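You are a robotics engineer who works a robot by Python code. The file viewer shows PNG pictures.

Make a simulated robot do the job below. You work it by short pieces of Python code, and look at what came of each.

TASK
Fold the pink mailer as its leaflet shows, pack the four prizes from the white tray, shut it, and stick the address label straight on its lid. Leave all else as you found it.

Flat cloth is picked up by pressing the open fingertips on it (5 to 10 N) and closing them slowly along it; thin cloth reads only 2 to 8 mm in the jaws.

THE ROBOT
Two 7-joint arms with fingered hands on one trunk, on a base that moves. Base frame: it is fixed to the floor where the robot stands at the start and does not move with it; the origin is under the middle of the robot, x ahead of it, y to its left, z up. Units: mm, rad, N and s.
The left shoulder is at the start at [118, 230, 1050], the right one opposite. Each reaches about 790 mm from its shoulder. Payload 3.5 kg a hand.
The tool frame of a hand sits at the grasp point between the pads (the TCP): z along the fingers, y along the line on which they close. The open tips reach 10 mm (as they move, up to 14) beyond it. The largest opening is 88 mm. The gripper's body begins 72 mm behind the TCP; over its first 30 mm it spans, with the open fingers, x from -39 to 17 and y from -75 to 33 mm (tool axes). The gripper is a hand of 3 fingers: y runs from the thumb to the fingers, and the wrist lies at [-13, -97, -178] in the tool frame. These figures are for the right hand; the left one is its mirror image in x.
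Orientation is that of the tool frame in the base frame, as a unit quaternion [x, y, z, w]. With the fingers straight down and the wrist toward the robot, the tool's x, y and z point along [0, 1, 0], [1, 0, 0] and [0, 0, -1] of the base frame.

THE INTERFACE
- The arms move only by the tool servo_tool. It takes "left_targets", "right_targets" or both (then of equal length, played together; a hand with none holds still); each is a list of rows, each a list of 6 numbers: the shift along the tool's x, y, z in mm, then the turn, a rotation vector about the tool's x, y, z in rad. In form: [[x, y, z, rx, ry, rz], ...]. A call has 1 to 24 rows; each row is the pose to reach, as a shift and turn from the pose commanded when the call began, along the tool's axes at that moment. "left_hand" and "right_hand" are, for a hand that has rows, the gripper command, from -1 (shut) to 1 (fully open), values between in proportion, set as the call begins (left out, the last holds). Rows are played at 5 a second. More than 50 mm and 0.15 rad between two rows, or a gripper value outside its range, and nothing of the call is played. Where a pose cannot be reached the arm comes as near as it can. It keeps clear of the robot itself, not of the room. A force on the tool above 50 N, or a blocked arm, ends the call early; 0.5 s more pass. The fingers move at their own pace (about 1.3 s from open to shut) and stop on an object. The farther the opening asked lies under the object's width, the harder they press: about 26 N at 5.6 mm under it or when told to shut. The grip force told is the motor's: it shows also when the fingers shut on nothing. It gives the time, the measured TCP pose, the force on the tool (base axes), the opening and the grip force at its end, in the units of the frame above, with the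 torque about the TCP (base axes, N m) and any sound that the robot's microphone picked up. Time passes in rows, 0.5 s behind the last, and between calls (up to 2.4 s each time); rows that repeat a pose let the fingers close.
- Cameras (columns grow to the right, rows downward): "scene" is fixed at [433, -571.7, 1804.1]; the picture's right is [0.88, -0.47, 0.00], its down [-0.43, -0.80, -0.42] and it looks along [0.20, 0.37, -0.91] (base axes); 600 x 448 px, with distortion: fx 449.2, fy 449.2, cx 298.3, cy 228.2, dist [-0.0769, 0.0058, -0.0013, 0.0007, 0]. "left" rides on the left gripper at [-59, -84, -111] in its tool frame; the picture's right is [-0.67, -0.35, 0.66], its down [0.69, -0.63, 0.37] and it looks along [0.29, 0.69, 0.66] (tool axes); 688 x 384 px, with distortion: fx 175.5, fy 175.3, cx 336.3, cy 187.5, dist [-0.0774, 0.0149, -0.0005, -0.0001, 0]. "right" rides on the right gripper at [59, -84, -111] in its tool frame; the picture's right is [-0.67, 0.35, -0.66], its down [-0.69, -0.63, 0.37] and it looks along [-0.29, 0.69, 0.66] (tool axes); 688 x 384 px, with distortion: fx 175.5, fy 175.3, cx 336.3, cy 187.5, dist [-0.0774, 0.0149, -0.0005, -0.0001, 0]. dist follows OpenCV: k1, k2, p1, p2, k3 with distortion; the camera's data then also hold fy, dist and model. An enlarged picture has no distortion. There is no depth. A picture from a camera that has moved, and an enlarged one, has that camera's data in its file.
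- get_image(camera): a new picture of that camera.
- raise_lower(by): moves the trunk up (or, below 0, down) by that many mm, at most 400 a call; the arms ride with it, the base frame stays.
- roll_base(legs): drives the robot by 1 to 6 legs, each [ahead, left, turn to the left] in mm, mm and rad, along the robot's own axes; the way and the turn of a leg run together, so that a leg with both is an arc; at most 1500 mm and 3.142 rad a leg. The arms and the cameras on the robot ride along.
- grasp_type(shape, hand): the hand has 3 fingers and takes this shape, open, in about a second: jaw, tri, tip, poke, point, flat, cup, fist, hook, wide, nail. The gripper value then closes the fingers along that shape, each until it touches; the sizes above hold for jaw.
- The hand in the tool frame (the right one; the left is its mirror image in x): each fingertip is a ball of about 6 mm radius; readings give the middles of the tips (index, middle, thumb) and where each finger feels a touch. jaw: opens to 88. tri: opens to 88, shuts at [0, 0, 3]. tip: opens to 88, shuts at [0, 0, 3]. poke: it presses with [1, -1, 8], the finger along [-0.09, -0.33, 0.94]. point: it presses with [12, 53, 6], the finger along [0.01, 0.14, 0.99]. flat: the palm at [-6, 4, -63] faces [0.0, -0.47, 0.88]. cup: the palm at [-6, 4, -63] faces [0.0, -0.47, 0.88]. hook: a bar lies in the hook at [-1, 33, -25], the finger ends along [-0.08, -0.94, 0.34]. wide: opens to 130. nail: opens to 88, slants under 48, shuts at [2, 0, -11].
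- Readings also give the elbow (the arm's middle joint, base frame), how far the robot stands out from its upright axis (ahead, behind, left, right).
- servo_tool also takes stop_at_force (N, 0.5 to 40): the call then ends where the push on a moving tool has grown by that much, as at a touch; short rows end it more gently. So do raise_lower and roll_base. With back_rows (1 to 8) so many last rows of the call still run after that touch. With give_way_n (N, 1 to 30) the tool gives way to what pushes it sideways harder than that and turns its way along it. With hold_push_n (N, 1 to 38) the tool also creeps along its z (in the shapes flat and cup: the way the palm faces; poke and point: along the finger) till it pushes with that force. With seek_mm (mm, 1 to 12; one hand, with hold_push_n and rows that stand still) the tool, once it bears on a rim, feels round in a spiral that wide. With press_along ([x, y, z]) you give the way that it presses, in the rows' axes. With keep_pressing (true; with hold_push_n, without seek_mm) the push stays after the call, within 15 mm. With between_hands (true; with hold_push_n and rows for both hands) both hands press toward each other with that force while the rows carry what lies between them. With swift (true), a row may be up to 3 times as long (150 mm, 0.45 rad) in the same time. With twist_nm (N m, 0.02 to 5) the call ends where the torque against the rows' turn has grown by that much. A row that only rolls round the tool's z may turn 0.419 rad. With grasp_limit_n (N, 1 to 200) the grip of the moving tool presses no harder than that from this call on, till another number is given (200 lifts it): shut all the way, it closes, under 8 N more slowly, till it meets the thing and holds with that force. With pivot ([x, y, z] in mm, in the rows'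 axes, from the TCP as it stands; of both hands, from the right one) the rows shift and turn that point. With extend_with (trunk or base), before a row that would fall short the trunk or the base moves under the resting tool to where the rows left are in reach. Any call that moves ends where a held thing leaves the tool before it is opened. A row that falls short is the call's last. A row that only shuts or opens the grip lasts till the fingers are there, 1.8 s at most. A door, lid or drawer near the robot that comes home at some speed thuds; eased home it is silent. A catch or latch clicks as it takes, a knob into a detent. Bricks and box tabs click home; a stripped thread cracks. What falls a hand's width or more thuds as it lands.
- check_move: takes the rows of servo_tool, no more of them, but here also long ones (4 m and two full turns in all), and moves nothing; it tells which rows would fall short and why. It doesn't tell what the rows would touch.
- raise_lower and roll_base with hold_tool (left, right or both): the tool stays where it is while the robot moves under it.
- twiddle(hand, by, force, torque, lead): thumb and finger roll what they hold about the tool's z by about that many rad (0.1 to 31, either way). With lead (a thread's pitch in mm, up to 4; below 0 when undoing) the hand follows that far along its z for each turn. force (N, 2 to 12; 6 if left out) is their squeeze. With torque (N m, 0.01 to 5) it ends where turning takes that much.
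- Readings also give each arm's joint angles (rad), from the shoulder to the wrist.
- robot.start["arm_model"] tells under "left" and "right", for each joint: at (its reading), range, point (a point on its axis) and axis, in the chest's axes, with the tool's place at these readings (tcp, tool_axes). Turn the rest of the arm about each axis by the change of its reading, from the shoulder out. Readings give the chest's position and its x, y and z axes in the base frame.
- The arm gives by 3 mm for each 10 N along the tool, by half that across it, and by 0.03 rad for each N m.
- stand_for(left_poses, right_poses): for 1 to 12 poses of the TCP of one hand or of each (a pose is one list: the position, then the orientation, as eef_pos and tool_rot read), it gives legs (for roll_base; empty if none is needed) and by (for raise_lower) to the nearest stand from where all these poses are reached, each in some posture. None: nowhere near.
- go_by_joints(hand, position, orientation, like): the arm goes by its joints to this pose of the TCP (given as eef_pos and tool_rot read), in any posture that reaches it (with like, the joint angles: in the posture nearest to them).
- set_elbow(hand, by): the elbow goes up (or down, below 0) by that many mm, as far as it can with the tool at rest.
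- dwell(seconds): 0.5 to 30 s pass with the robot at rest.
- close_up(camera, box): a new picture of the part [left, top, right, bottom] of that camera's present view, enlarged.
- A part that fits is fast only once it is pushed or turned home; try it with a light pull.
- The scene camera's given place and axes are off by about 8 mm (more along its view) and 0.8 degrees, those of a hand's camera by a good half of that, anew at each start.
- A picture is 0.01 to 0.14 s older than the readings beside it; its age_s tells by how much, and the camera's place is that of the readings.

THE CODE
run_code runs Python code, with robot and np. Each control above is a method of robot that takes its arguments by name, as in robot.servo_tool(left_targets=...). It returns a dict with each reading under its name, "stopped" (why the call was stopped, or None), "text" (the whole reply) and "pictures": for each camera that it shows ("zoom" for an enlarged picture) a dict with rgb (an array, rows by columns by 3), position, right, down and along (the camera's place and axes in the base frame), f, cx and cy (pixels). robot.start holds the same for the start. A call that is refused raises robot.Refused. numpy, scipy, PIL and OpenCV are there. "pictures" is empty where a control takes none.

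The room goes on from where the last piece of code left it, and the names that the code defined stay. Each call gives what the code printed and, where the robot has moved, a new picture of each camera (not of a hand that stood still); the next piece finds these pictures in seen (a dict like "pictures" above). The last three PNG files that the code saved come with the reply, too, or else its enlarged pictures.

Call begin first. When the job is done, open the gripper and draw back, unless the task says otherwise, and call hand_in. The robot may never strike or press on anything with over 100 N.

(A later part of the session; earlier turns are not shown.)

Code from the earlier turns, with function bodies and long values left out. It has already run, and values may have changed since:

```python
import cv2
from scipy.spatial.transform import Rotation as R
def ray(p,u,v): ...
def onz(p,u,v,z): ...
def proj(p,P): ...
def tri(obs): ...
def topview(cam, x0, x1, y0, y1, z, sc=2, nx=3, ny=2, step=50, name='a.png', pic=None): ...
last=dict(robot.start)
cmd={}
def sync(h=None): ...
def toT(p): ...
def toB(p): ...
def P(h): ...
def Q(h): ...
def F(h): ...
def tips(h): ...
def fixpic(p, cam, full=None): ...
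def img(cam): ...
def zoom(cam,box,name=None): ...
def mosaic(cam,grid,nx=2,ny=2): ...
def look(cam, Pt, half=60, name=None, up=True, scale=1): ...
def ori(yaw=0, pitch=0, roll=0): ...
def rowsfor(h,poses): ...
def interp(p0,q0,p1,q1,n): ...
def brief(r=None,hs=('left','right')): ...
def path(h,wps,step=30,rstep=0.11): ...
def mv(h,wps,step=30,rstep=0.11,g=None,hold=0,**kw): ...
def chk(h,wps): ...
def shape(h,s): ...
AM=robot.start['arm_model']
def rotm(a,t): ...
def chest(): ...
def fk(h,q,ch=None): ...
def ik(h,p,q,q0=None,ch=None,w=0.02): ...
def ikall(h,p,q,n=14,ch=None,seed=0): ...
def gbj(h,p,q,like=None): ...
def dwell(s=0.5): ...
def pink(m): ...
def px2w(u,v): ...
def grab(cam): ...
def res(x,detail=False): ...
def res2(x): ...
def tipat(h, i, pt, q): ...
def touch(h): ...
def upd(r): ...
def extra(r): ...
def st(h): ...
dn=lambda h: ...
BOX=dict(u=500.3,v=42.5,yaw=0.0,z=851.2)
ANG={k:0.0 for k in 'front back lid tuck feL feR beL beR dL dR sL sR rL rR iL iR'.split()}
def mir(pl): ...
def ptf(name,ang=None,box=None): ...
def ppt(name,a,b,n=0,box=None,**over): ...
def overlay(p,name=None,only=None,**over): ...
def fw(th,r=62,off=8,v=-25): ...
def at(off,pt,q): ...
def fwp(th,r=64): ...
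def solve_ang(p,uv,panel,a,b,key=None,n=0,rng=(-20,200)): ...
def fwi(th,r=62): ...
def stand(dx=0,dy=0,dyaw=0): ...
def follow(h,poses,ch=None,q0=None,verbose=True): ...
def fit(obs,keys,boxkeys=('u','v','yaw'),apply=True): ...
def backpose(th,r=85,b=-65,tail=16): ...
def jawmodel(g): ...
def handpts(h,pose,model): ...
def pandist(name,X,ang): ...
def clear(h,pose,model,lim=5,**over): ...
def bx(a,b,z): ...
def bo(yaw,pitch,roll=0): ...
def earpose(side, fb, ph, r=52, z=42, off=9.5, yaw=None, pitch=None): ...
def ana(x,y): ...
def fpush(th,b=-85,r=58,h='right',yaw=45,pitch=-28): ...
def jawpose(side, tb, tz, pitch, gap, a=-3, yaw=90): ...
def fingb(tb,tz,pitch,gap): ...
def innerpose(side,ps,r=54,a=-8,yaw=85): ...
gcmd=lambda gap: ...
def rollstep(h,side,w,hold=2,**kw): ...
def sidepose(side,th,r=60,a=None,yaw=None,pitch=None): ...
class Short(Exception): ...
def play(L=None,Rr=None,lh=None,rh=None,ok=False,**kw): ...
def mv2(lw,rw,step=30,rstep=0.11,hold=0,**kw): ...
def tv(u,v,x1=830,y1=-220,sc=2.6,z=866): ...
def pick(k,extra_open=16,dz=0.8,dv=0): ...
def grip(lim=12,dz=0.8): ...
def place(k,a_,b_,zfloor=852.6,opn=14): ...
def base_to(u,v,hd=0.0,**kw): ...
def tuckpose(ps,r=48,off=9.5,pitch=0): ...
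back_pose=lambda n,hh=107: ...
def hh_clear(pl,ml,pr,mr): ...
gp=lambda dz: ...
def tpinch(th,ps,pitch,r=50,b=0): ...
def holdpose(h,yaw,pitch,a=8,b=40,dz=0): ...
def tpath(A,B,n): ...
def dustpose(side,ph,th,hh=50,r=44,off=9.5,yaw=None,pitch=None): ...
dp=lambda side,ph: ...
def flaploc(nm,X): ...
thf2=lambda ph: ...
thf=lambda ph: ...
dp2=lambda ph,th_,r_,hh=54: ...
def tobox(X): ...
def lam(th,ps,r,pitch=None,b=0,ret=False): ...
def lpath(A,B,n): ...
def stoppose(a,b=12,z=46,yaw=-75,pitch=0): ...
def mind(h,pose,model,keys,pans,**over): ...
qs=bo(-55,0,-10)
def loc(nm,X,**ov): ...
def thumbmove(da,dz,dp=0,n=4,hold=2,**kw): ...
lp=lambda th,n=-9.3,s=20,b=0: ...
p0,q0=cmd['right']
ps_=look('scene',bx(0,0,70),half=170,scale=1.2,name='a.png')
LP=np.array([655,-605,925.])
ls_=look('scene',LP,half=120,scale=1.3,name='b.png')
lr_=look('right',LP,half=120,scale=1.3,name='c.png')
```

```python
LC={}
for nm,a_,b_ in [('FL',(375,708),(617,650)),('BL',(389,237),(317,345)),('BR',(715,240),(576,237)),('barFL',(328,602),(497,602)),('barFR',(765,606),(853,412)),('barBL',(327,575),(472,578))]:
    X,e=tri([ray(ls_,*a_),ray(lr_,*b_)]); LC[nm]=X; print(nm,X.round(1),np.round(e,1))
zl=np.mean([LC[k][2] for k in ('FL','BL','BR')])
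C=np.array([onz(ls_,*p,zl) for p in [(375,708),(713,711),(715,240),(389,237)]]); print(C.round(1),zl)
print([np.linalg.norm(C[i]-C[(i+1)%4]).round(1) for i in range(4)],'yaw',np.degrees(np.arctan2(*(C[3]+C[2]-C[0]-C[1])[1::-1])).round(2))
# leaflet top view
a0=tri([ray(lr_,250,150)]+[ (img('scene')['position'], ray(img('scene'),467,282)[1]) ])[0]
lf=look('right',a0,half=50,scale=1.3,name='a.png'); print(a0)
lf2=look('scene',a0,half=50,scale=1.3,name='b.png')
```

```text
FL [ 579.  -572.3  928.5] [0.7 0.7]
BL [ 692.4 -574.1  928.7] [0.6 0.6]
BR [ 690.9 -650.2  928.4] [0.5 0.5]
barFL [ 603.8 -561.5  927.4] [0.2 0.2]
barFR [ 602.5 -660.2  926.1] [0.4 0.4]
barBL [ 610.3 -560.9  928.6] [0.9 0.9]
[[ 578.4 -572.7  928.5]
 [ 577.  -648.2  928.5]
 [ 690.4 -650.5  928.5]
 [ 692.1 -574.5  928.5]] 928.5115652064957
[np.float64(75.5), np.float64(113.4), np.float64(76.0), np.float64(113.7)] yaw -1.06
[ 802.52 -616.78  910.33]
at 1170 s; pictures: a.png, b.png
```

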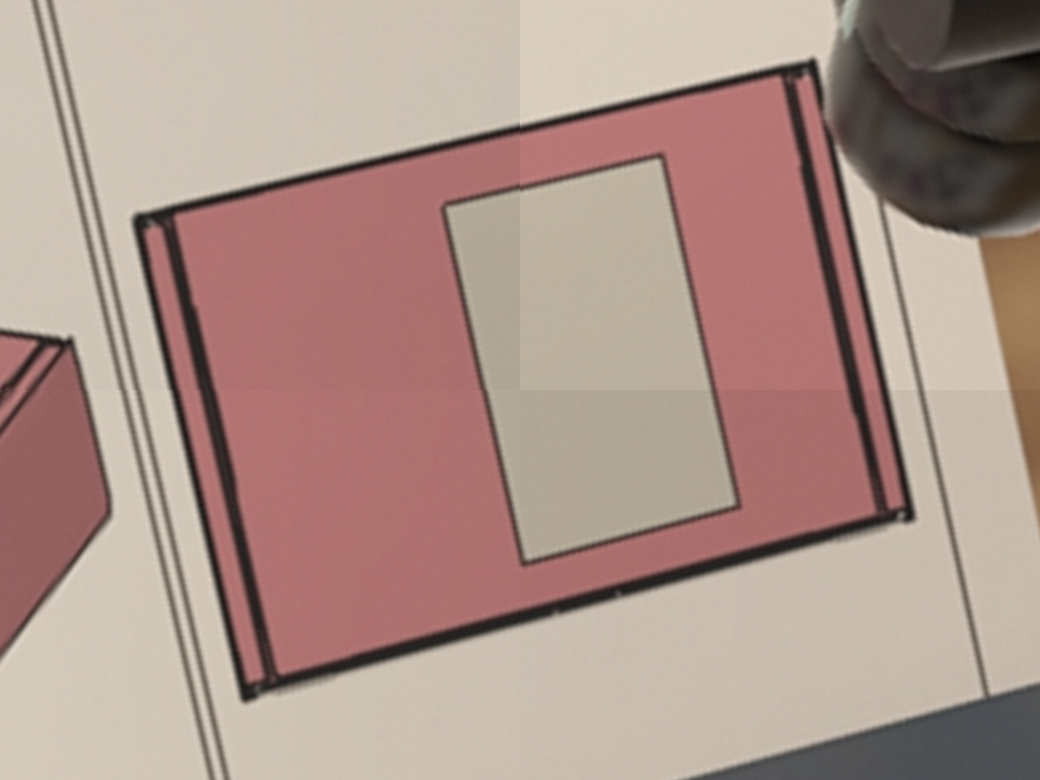

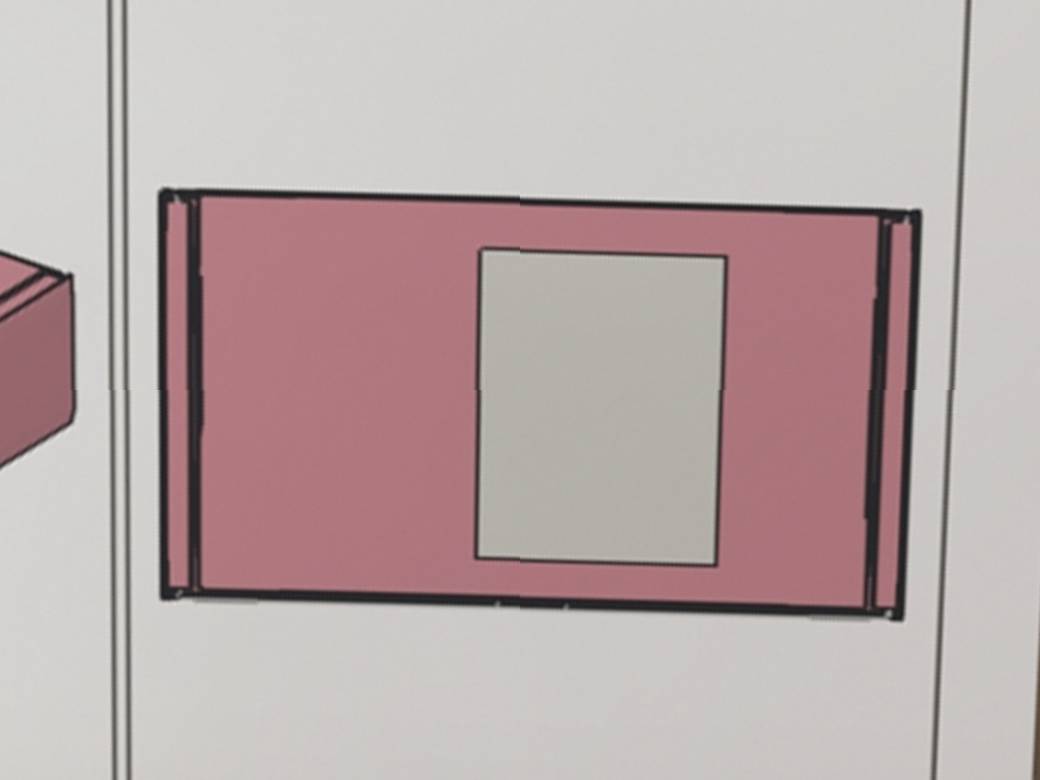

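```python
Hh=cv2.getPerspectiveTransform(np.float32([(161,189),(920,212),(901,619),(163,598)]),np.float32([(77.5,118.5),(77.5,-118.5),(-77.5,-118.5),(-77.5,118.5)]))
print(cv2.perspectiveTransform(np.float32([[(481,248),(727,256),(717,566),(476,558)]]),Hh)[0].round(1))
LAB=dict(c=C.mean(0),yaw=-1.06)
upq=lambda yaw,t: ori(yaw,90-t)*R.from_euler('z',np.pi)
G0=LAB['c']+R.from_euler('z',LAB['yaw'],degrees=True).apply([-57+11,0,0])
pk=at(np.array([-1,0,3.]),G0,upq(LAB['yaw'],0))
pc=at(np.array([-1,0,3.]),bx(-42,-20,75+30),upq(BOX['yaw'],17))
print(pk[0],pc[0])
rg=np.array(AM['right']['range'])
for dy in (-100,-160,-220):
    ch=stand(dy=dy)
    for q0 in ([0.4,1.2,0.5,1.7,1.66,-1.8,-2.2],[0.4,1.2,0.5,1.7,-1.5,1.8,0.7],[0.4,1.2,0.5,1.7,1.66,-1.0,-1.5]):
        x=q0; out=[]
        for ps in (pk,(pk[0]+[-60,0,80],pk[1]),((pk[0]+pc[0])/2+[0,0,80],pc[1]),(pc[0]+[0,0,60],pc[1]),pc):
            for it in range(2): x,e=ik('right',*ps,q0=x,ch=ch)
            out.append((round(e,3),x.round(2).tolist(),fk('right',x,ch)[2][3].round().tolist()))
        print(dy); [print('   ',o) for o in (out[0],out[2],out[4])]
```

```text
[[ 59.2  18.5]
 [ 59.  -58.6]
 [-58.9 -58.7]
 [-58.5  18.4]]
[ 585.45 -611.56  928.51] [541.89 -38.83 958.18]
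-100
    (np.float64(0.0), [0.21, 0.83, 0.44, 1.7, 1.28, -1.28, -2.92], [147.0, -535.0, 922.0])
    (np.float64(0.0), [0.92, 1.05, -0.38, 2.21, 1.71, -2.22, -1.33], [299.0, -528.0, 1036.0])
    (np.float64(0.0), [1.41, 0.34, -1.07, 1.83, 1.56, -2.38, -0.67], [407.0, -299.0, 1042.0])
-100
    (np.float64(0.0), [0.07, 1.19, 0.17, 1.69, -2.27, 0.87, -0.1], [121.0, -589.0, 1008.0])
    (np.float64(0.0), [0.99, 1.16, -0.5, 2.22, -2.85, 2.06, 0.41], [294.0, -541.0, 1069.0])
    (np.float64(0.0), [1.71, 0.46, -1.38, 1.84, -2.85, 1.97, 1.17], [421.0, -303.0, 1134.0])
-100
    (np.float64(0.0), [0.06, 1.21, 0.16, 1.69, 1.33, -0.85, -2.77], [121.0, -591.0, 1012.0])
    (np.float64(0.0), [0.96, 1.13, -0.46, 2.22, 1.69, -2.11, -1.34], [296.0, -537.0, 1058.0])
    (np.float64(0.0), [1.46, 0.37, -1.12, 1.83, 1.56, -2.31, -0.67], [411.0, -301.0, 1057.0])
-160
    (np.float64(0.0), [0.19, 0.81, 0.33, 1.87, 1.15, -1.3, -2.7], [142.0, -590.0, 916.0])
    (np.float64(0.0), [1.09, 0.94, -0.57, 2.2, 1.74, -2.33, -1.1], [340.0, -550.0, 1045.0])
    (np.float64(0.0), [1.46, 0.15, -1.07, 1.62, 1.49, -2.35, -0.71], [400.0, -299.0, 1044.0])
-160
    (np.float64(0.0), [0.09, 1.17, 0.11, 1.87, -2.52, 0.96, 0.13], [126.0, -645.0, 998.0])
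    (np.float64(0.0), [1.25, 1.1, -0.79, 2.21, -2.85, 2.06, 0.61], [336.0, -569.0, 1099.0])
    (np.float64(0.0), [1.75, 0.26, -1.37, 1.62, -2.85, 1.98, 1.14], [415.0, -304.0, 1130.0])
-160
    (np.float64(0.0), [0.08, 1.25, 0.05, 1.87, 1.11, -0.88, -2.44], [126.0, -653.0, 1020.0])
    (np.float64(0.0), [1.14, 1.0, -0.65, 2.2, 1.72, -2.23, -1.12], [339.0, -559.0, 1064.0])
    (np.float64(0.0), [1.51, 0.18, -1.12, 1.62, 1.51, -2.29, -0.71], [405.0, -302.0, 1058.0])
-220
    (np.float64(0.0), [0.21, 0.8, 0.21, 2.01, 1.03, -1.36, -2.48], [149.0, -643.0, 910.0])
    (np.float64(0.0), [1.25, 0.81, -0.74, 2.14, 1.76, -2.4, -0.91], [375.0, -566.0, 1059.0])
    (np.float64(0.0), [1.55, -0.03, -1.08, 1.35, 1.4, -2.23, -0.81], [385.0, -301.0, 1058.0])
-220
    (np.float64(0.0), [0.17, 1.13, -0.0, 2.01, -2.75, 1.1, 0.3], [142.0, -698.0, 987.0])
    (np.float64(0.0), [1.46, 0.96, -1.0, 2.15, -2.85, 2.08, 0.77], [373.0, -584.0, 1124.0])
    (np.float64(0.0), [1.78, 0.06, -1.34, 1.36, -2.85, 1.95, 1.09], [397.0, -304.0, 1124.0])
-220
    (np.float64(0.0), [0.17, 1.2, -0.05, 2.01, 0.96, -1.04, -2.2], [143.0, -705.0, 1004.0])
    (np.float64(0.0), [1.3, 0.86, -0.81, 2.15, 1.74, -2.31, -0.93], [375.0, -572.0, 1077.0])
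    (np.float64(0.0), [1.59, -0.01, -1.12, 1.35, 1.43, -2.18, -0.8], [389.0, -303.0, 1069.0])
at 1170 s; pictures: none, as the robot has not moved
```

```python
mv('right',[(np.array([500,-440,1120.]),ori(0,20))])
base_to(33,-128)
pre=(np.array([510,-611,1060.]),upq(-1,10))
x,e=ik('right',*pre,q0=[0.08,1.25,0.05,1.87,1.11,-0.88,-2.44]); print(x,e); brief()
r=gbj('right',*pre,x); brief()
mv('right',[None],g=gcmd(24),hold=5); print(last['right_fingertips'])
ls_=look('scene',LP,half=150,scale=1.3,name='b.png')
lr_=look('right',LP,half=120,scale=1.3,name='c.png')
```

```text
base [  34. -127.    0.] 0.003 None
[-0.16  1.45  0.63  2.05  1.73 -1.41 -2.32] 0.00037600437548728394
left P [ 433.1   92.4 1086.6] F [0.2 0.3 0. ] gap 0.0 gf 10.3 err [0. 0. 0.] j [ 1.39  1.76 -0.77  2.28  2.27 -1.25  0.53]
right P [ 495.  -604.9 1119.4] F [ 1.3 -0.1 -0.1] gap 87.4 gf 0.0 err [0. 0. 0.] j [ 0.31  1.23  0.7   1.98  1.76 -1.79  0.81]
left P [ 433.4   92.8 1086.3] F [0.  0.6 0.2] gap 0.0 gf 9.9 err [ 0.3  0.5 -0.3] j [ 1.39  1.76 -0.77  2.28  2.27 -1.25  0.53]
right P [ 510.3 -612.2 1060. ] F [-0.3  0.1  0.2] gap 87.4 gf 0.0 err [0. 0. 0.] j [-0.16  1.44  0.64  2.06  1.73 -1.43 -2.32]
[[5.3, 17.8, 2.7], [-9.5, 17.7, 2.9], [0.2, -18.4, 1.6]]
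at 1179 s; pictures: scene, right, left, b.png, c.png
```

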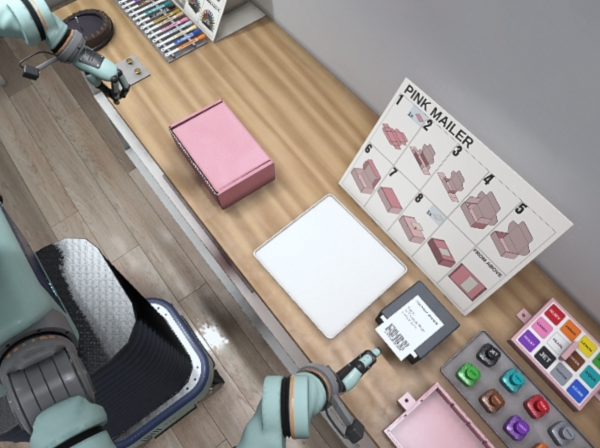

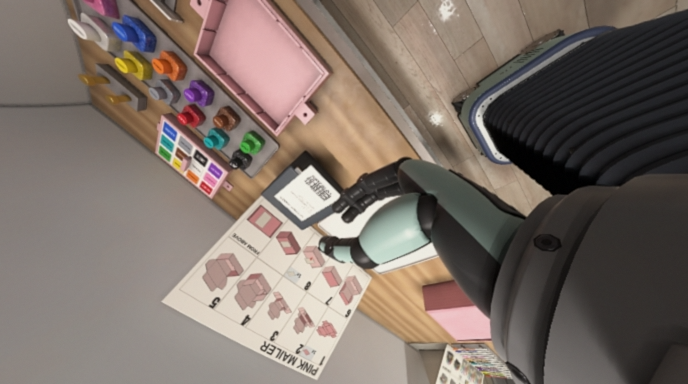

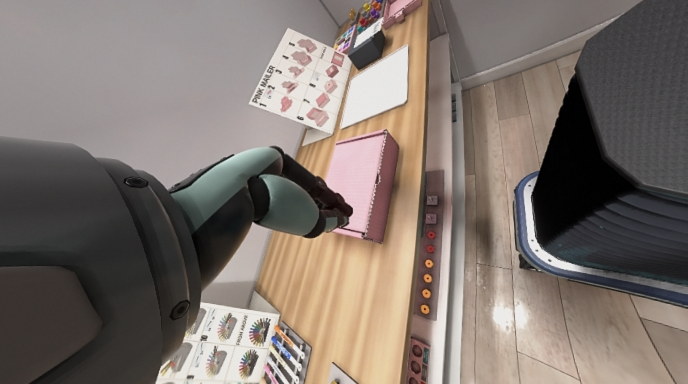

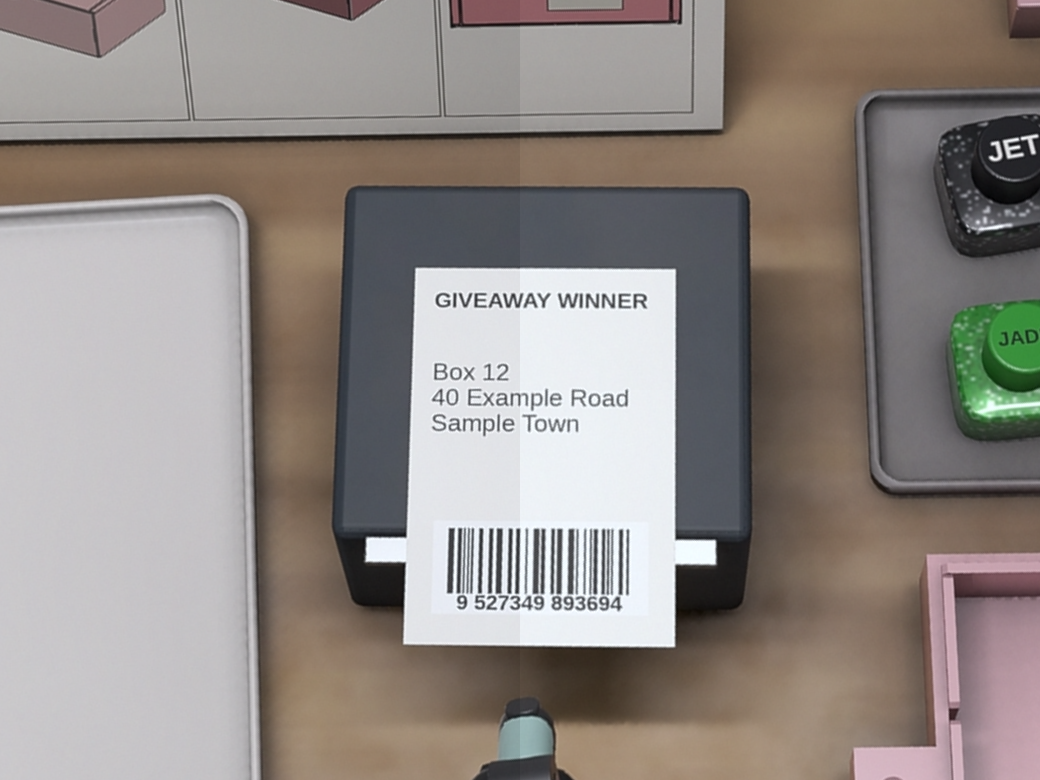

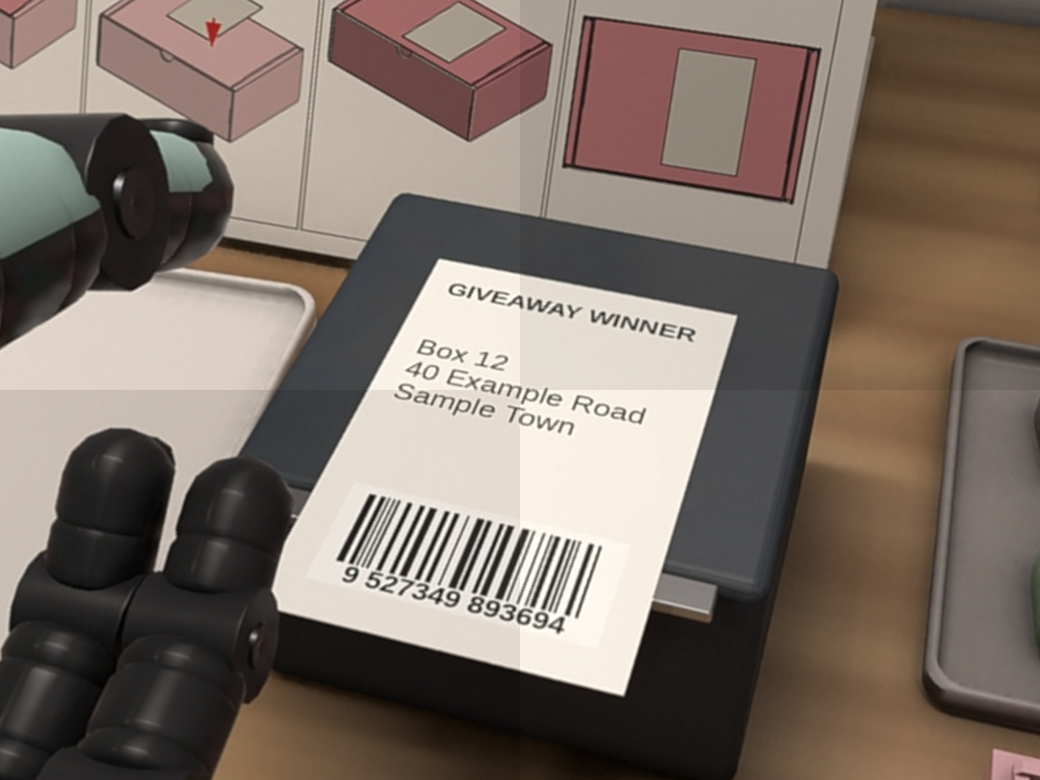

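```python
for nm,a_,b_ in [('FR',(675,646),(626,695)),('BL',(415,268),(438,259)),('BR',(676,269),(737,316)),('barFR',(716,563),(711,617))]:
    X,e=tri([ray(ls_,*a_),ray(lr_,*b_)]); print(nm,X.round(1),np.round(e,1))
mv('right',[(pk[0]+[-45,0,40],pk[1]),(pk[0]+[-30,0,0],pk[1])],step=20,hold=2); st('right'); print(last['right_elbow'] if 'right_elbow' in last else '')
ls_=look('scene',G0,half=100,scale=1.2,name='b.png')
lr_=look('right',G0+[15,0,0],half=80,scale=1.2,name='c.png')
```

```text
FR [ 577.  -647.8  928.6] [0.6 0.6]
BL [ 691.5 -574.1  929.1] [0.5 0.5]
BR [ 690.6 -649.9  928.3] [0.6 0.6]
barFR [ 602.3 -659.7  924.8] [0.6 0.6]
R P [ 553.9 -610.2  928.9] F [-0.2 -0.6  0.7] gap 23.8 touch None tips [[556.4, -615.5, 911.1], [556.9, -600.7, 911.2], [555.5, -610.4, 947.3]]
[200.1, -614.1, 983.1]
at 1182 s; pictures: scene, right, b.png, c.png
```

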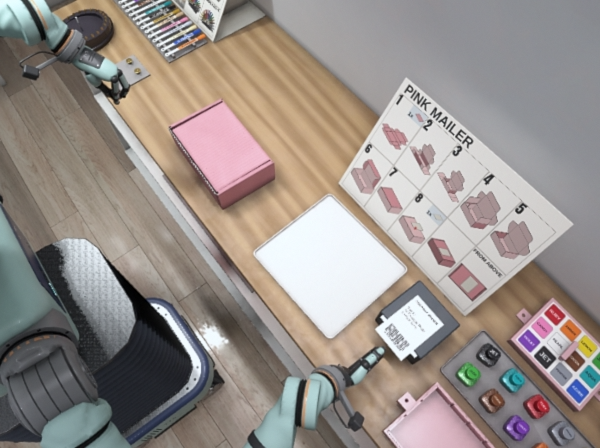

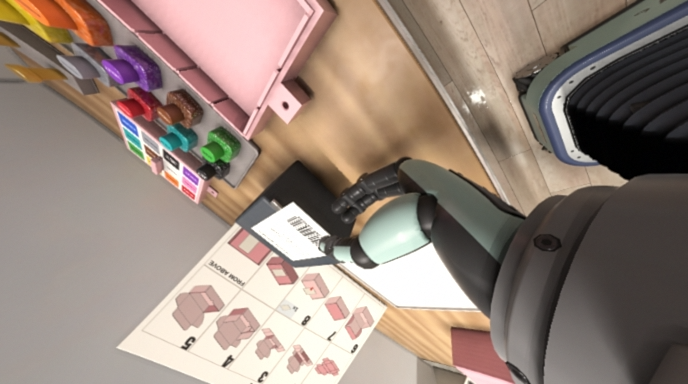

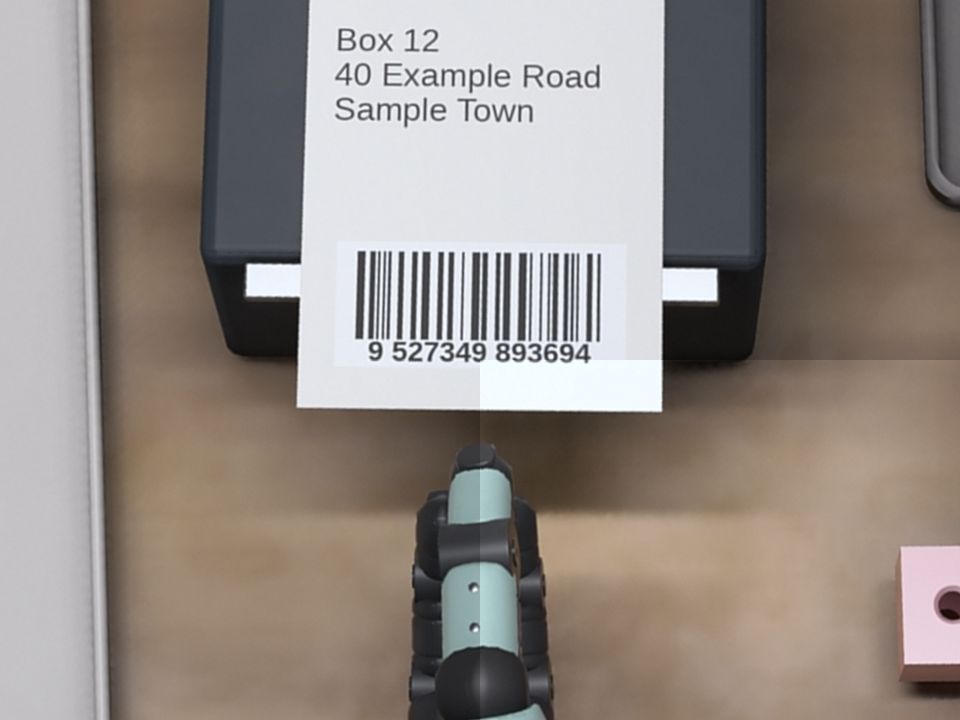

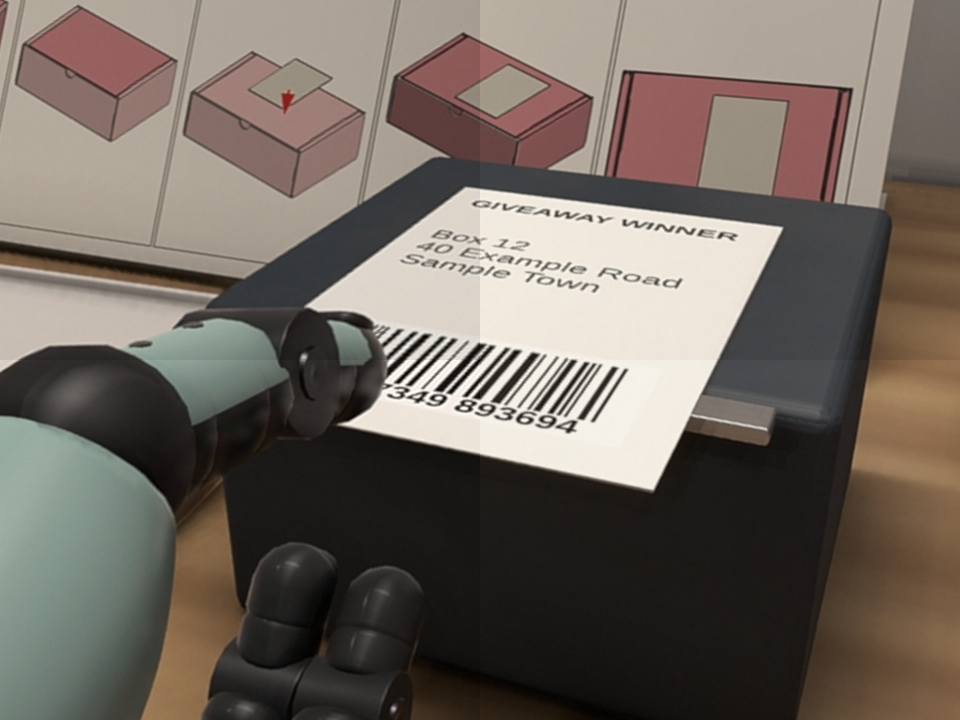

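```python
mv('right',[(pk[0]+[1,1,0.3],pk[1])],step=6,hold=2,stop_at_force=3); st('right')
mv('right',[None],g=gcmd(10),hold=4); st('right')
mv('right',[None],g=-1,hold=6,grasp_limit_n=12); st('right'); print(last['right_grip_force'])
ls_=look('scene',G0+[40,0,0],half=100,scale=1.2,name='b.png')
lr_=look('right',G0+[25,0,0],half=80,scale=1.2,name='c.png')
```

```text
R P [ 588.6 -610.8  929.8] F [ 0.1  0.3 -0.1] gap 23.8 touch None tips [[591.1, -616.2, 912.0], [591.6, -601.4, 912.1], [590.2, -611.0, 948.2]]
R P [ 588.5 -610.9  929.7] F [-0.3 -0.2  0.3] gap 9.8 touch None tips [[592.8, -616.2, 919.0], [591.5, -602.6, 919.4], [591.3, -611.4, 942.1]]
R P [ 588.5 -610.9  929.7] F [ 0.  -0.5  1. ] gap 0.0 touch [[5.5, -0.9, 3.1], [-10.6, -0.1, 1.7], [-0.1, -1.2, 3.0]] tips [[591.7, -616.1, 927.5], [592.2, -601.2, 926.4], [590.8, -611.5, 934.4]]
12.3
at 1187 s; pictures: scene, right, b.png, c.png
```

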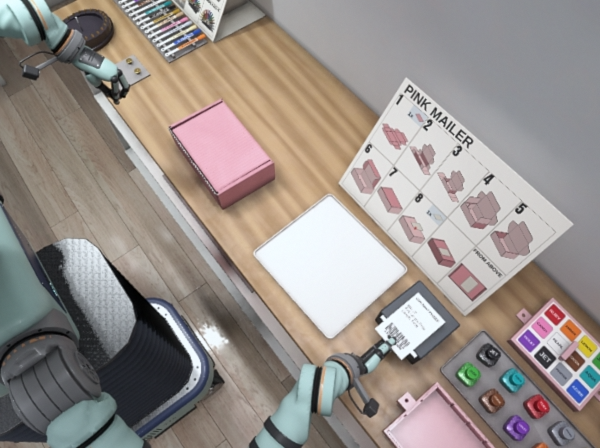

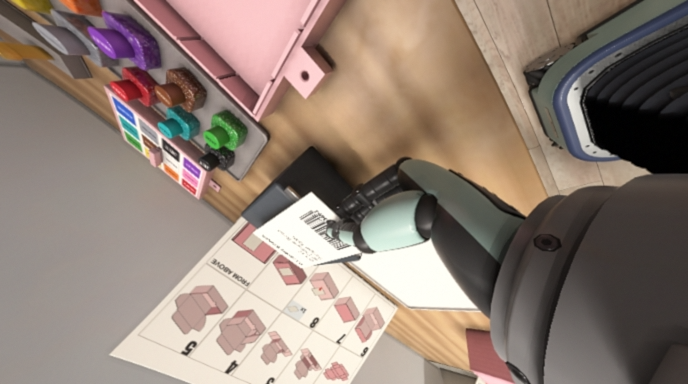

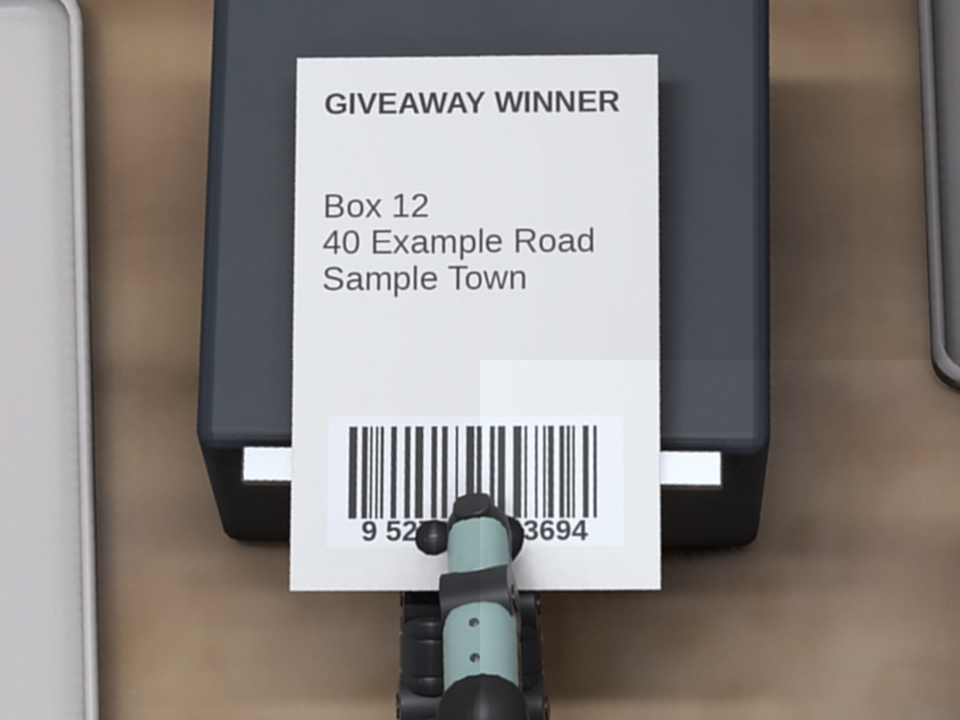

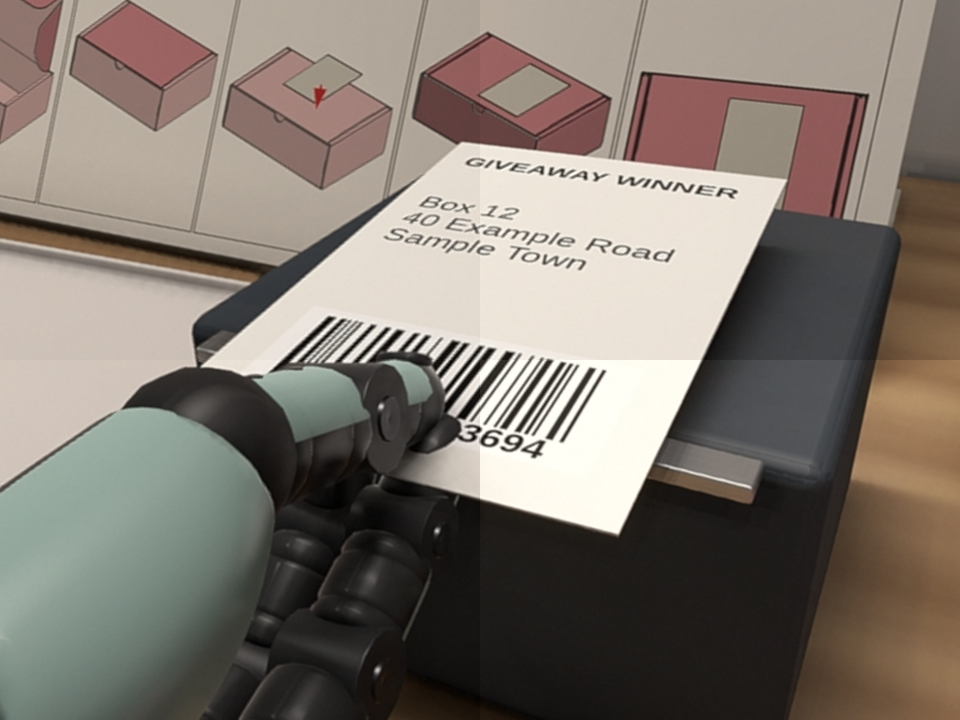

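```python
mv('right',[None],g=-1,hold=6,grasp_limit_n=6); st('right'); print(last['right_grip_force'])
lr_=look('right',G0+[25,0,0],half=80,scale=1.2,name='a.png')
p0,q0=cmd['right']; mv('right',[p0+[-3,0,25]],step=4,hold=3); st('right')
ls_=look('scene',G0+[40,0,25],half=100,scale=1.2,name='b.png')
lr_=look('right',G0+[25,0,25],half=80,scale=1.2,name='c.png')
```

```text
R P [ 588.5 -610.9  929.7] F [-0.2 -0.8  0.5] gap 0.0 touch [[4.5, -0.8, 3.7], [-9.3, -0.2, 2.9], [0.1, -0.8, 2.2]] tips [[592.8, -616.3, 926.3], [591.2, -602.3, 924.7], [590.8, -611.4, 934.4]]
6.7
R P [ 585.  -611.3  952.2] F [-0.1 -0.1  0.3] gap 0.0 touch [[6.6, -1.4, 2.3], [-8.7, -0.6, 3.2], [-0.1, -0.8, 3.5]] tips [[589.4, -617.5, 949.2], [587.7, -602.7, 947.2], [587.3, -611.9, 956.9]]
at 1191 s; pictures: scene, right, a.png, b.png, c.png
```

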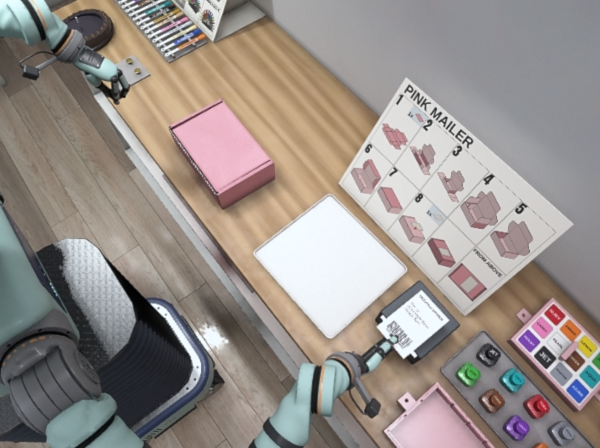

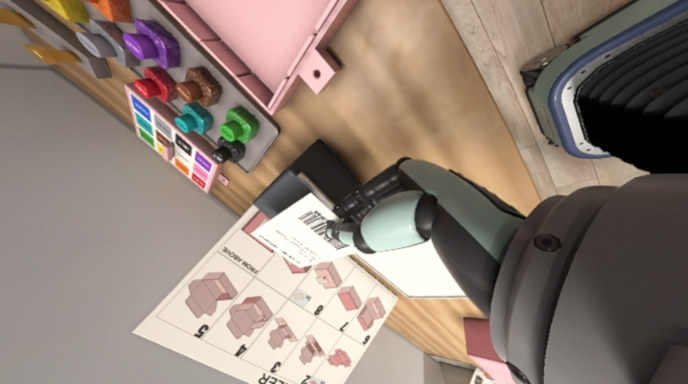

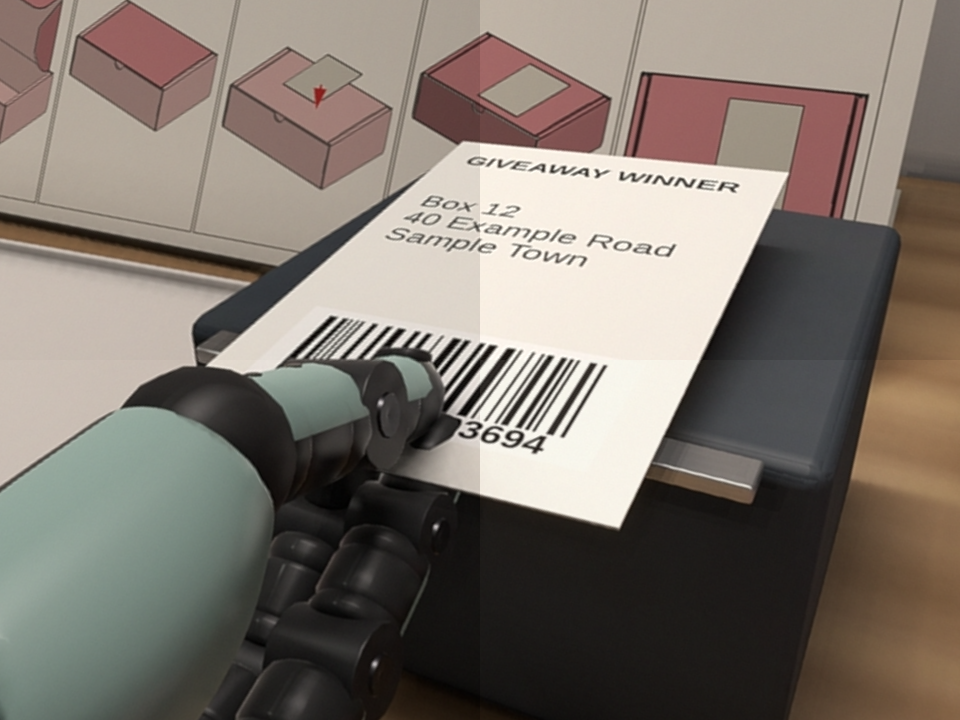

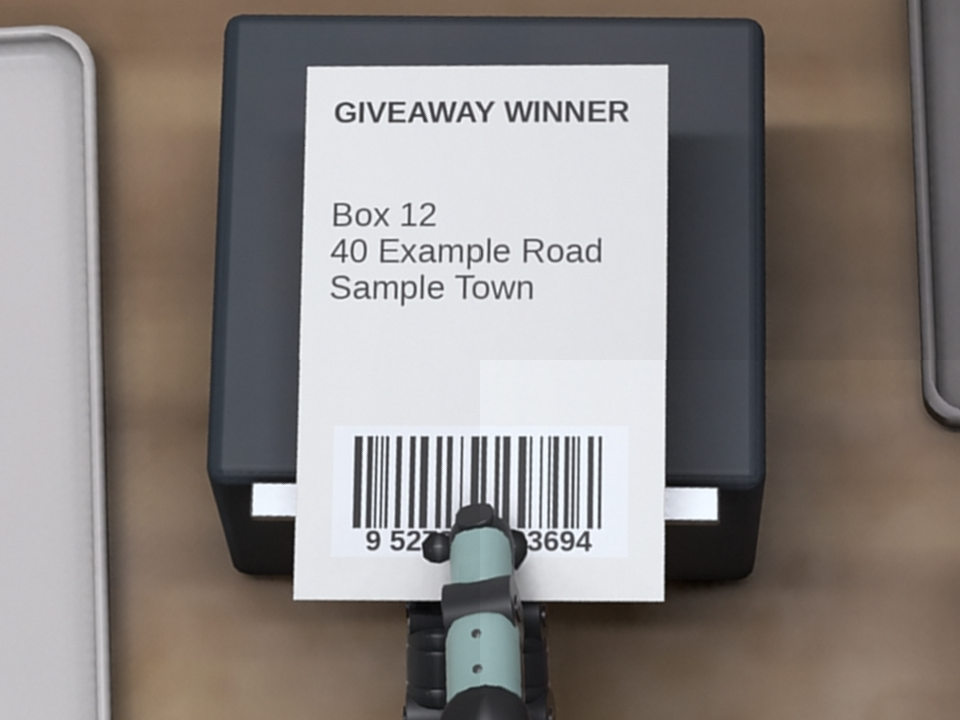

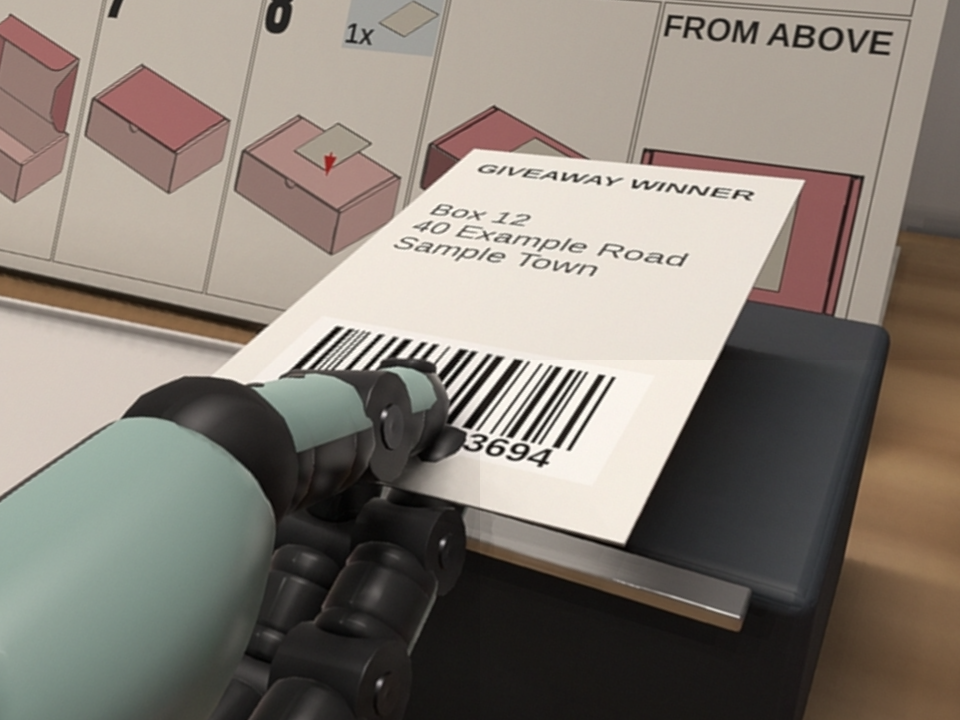

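```python
mv('left',[(np.array([520,200,1040.]),ori(-65,-6))],g=1,grasp_limit_n=200)
p0,q0=cmd['right']
hov=at(np.array([-1,0,3.]),bx(-44,-20,140),upq(BOX['yaw'],18))
mv('right',[p0+[-25,0,50]],step=12); mv('right',[hov],step=18,hold=3); st('right')
T=bx(0,-20,110)
ls_=look('scene',T,half=170,scale=1.4,name='a.png')
lr_=look('right',T,half=130,scale=1.3,name='b.png')
ll_=look('left',T,half=150,scale=1.3,name='c.png')
```

```text
R P [540.3 -37.2 993.8] F [ 0.3  0.7 -0.2] gap 0.0 touch [[5.5, -0.4, 2.8], [-8.9, 0.1, 2.8], [-0.5, -0.2, 3.1]] tips [[543.3, -43.4, 989.5], [541.7, -27.9, 988.9], [543.6, -37.1, 998.8]]
at 1202 s; pictures: scene, right, left, a.png, b.png, c.png
```

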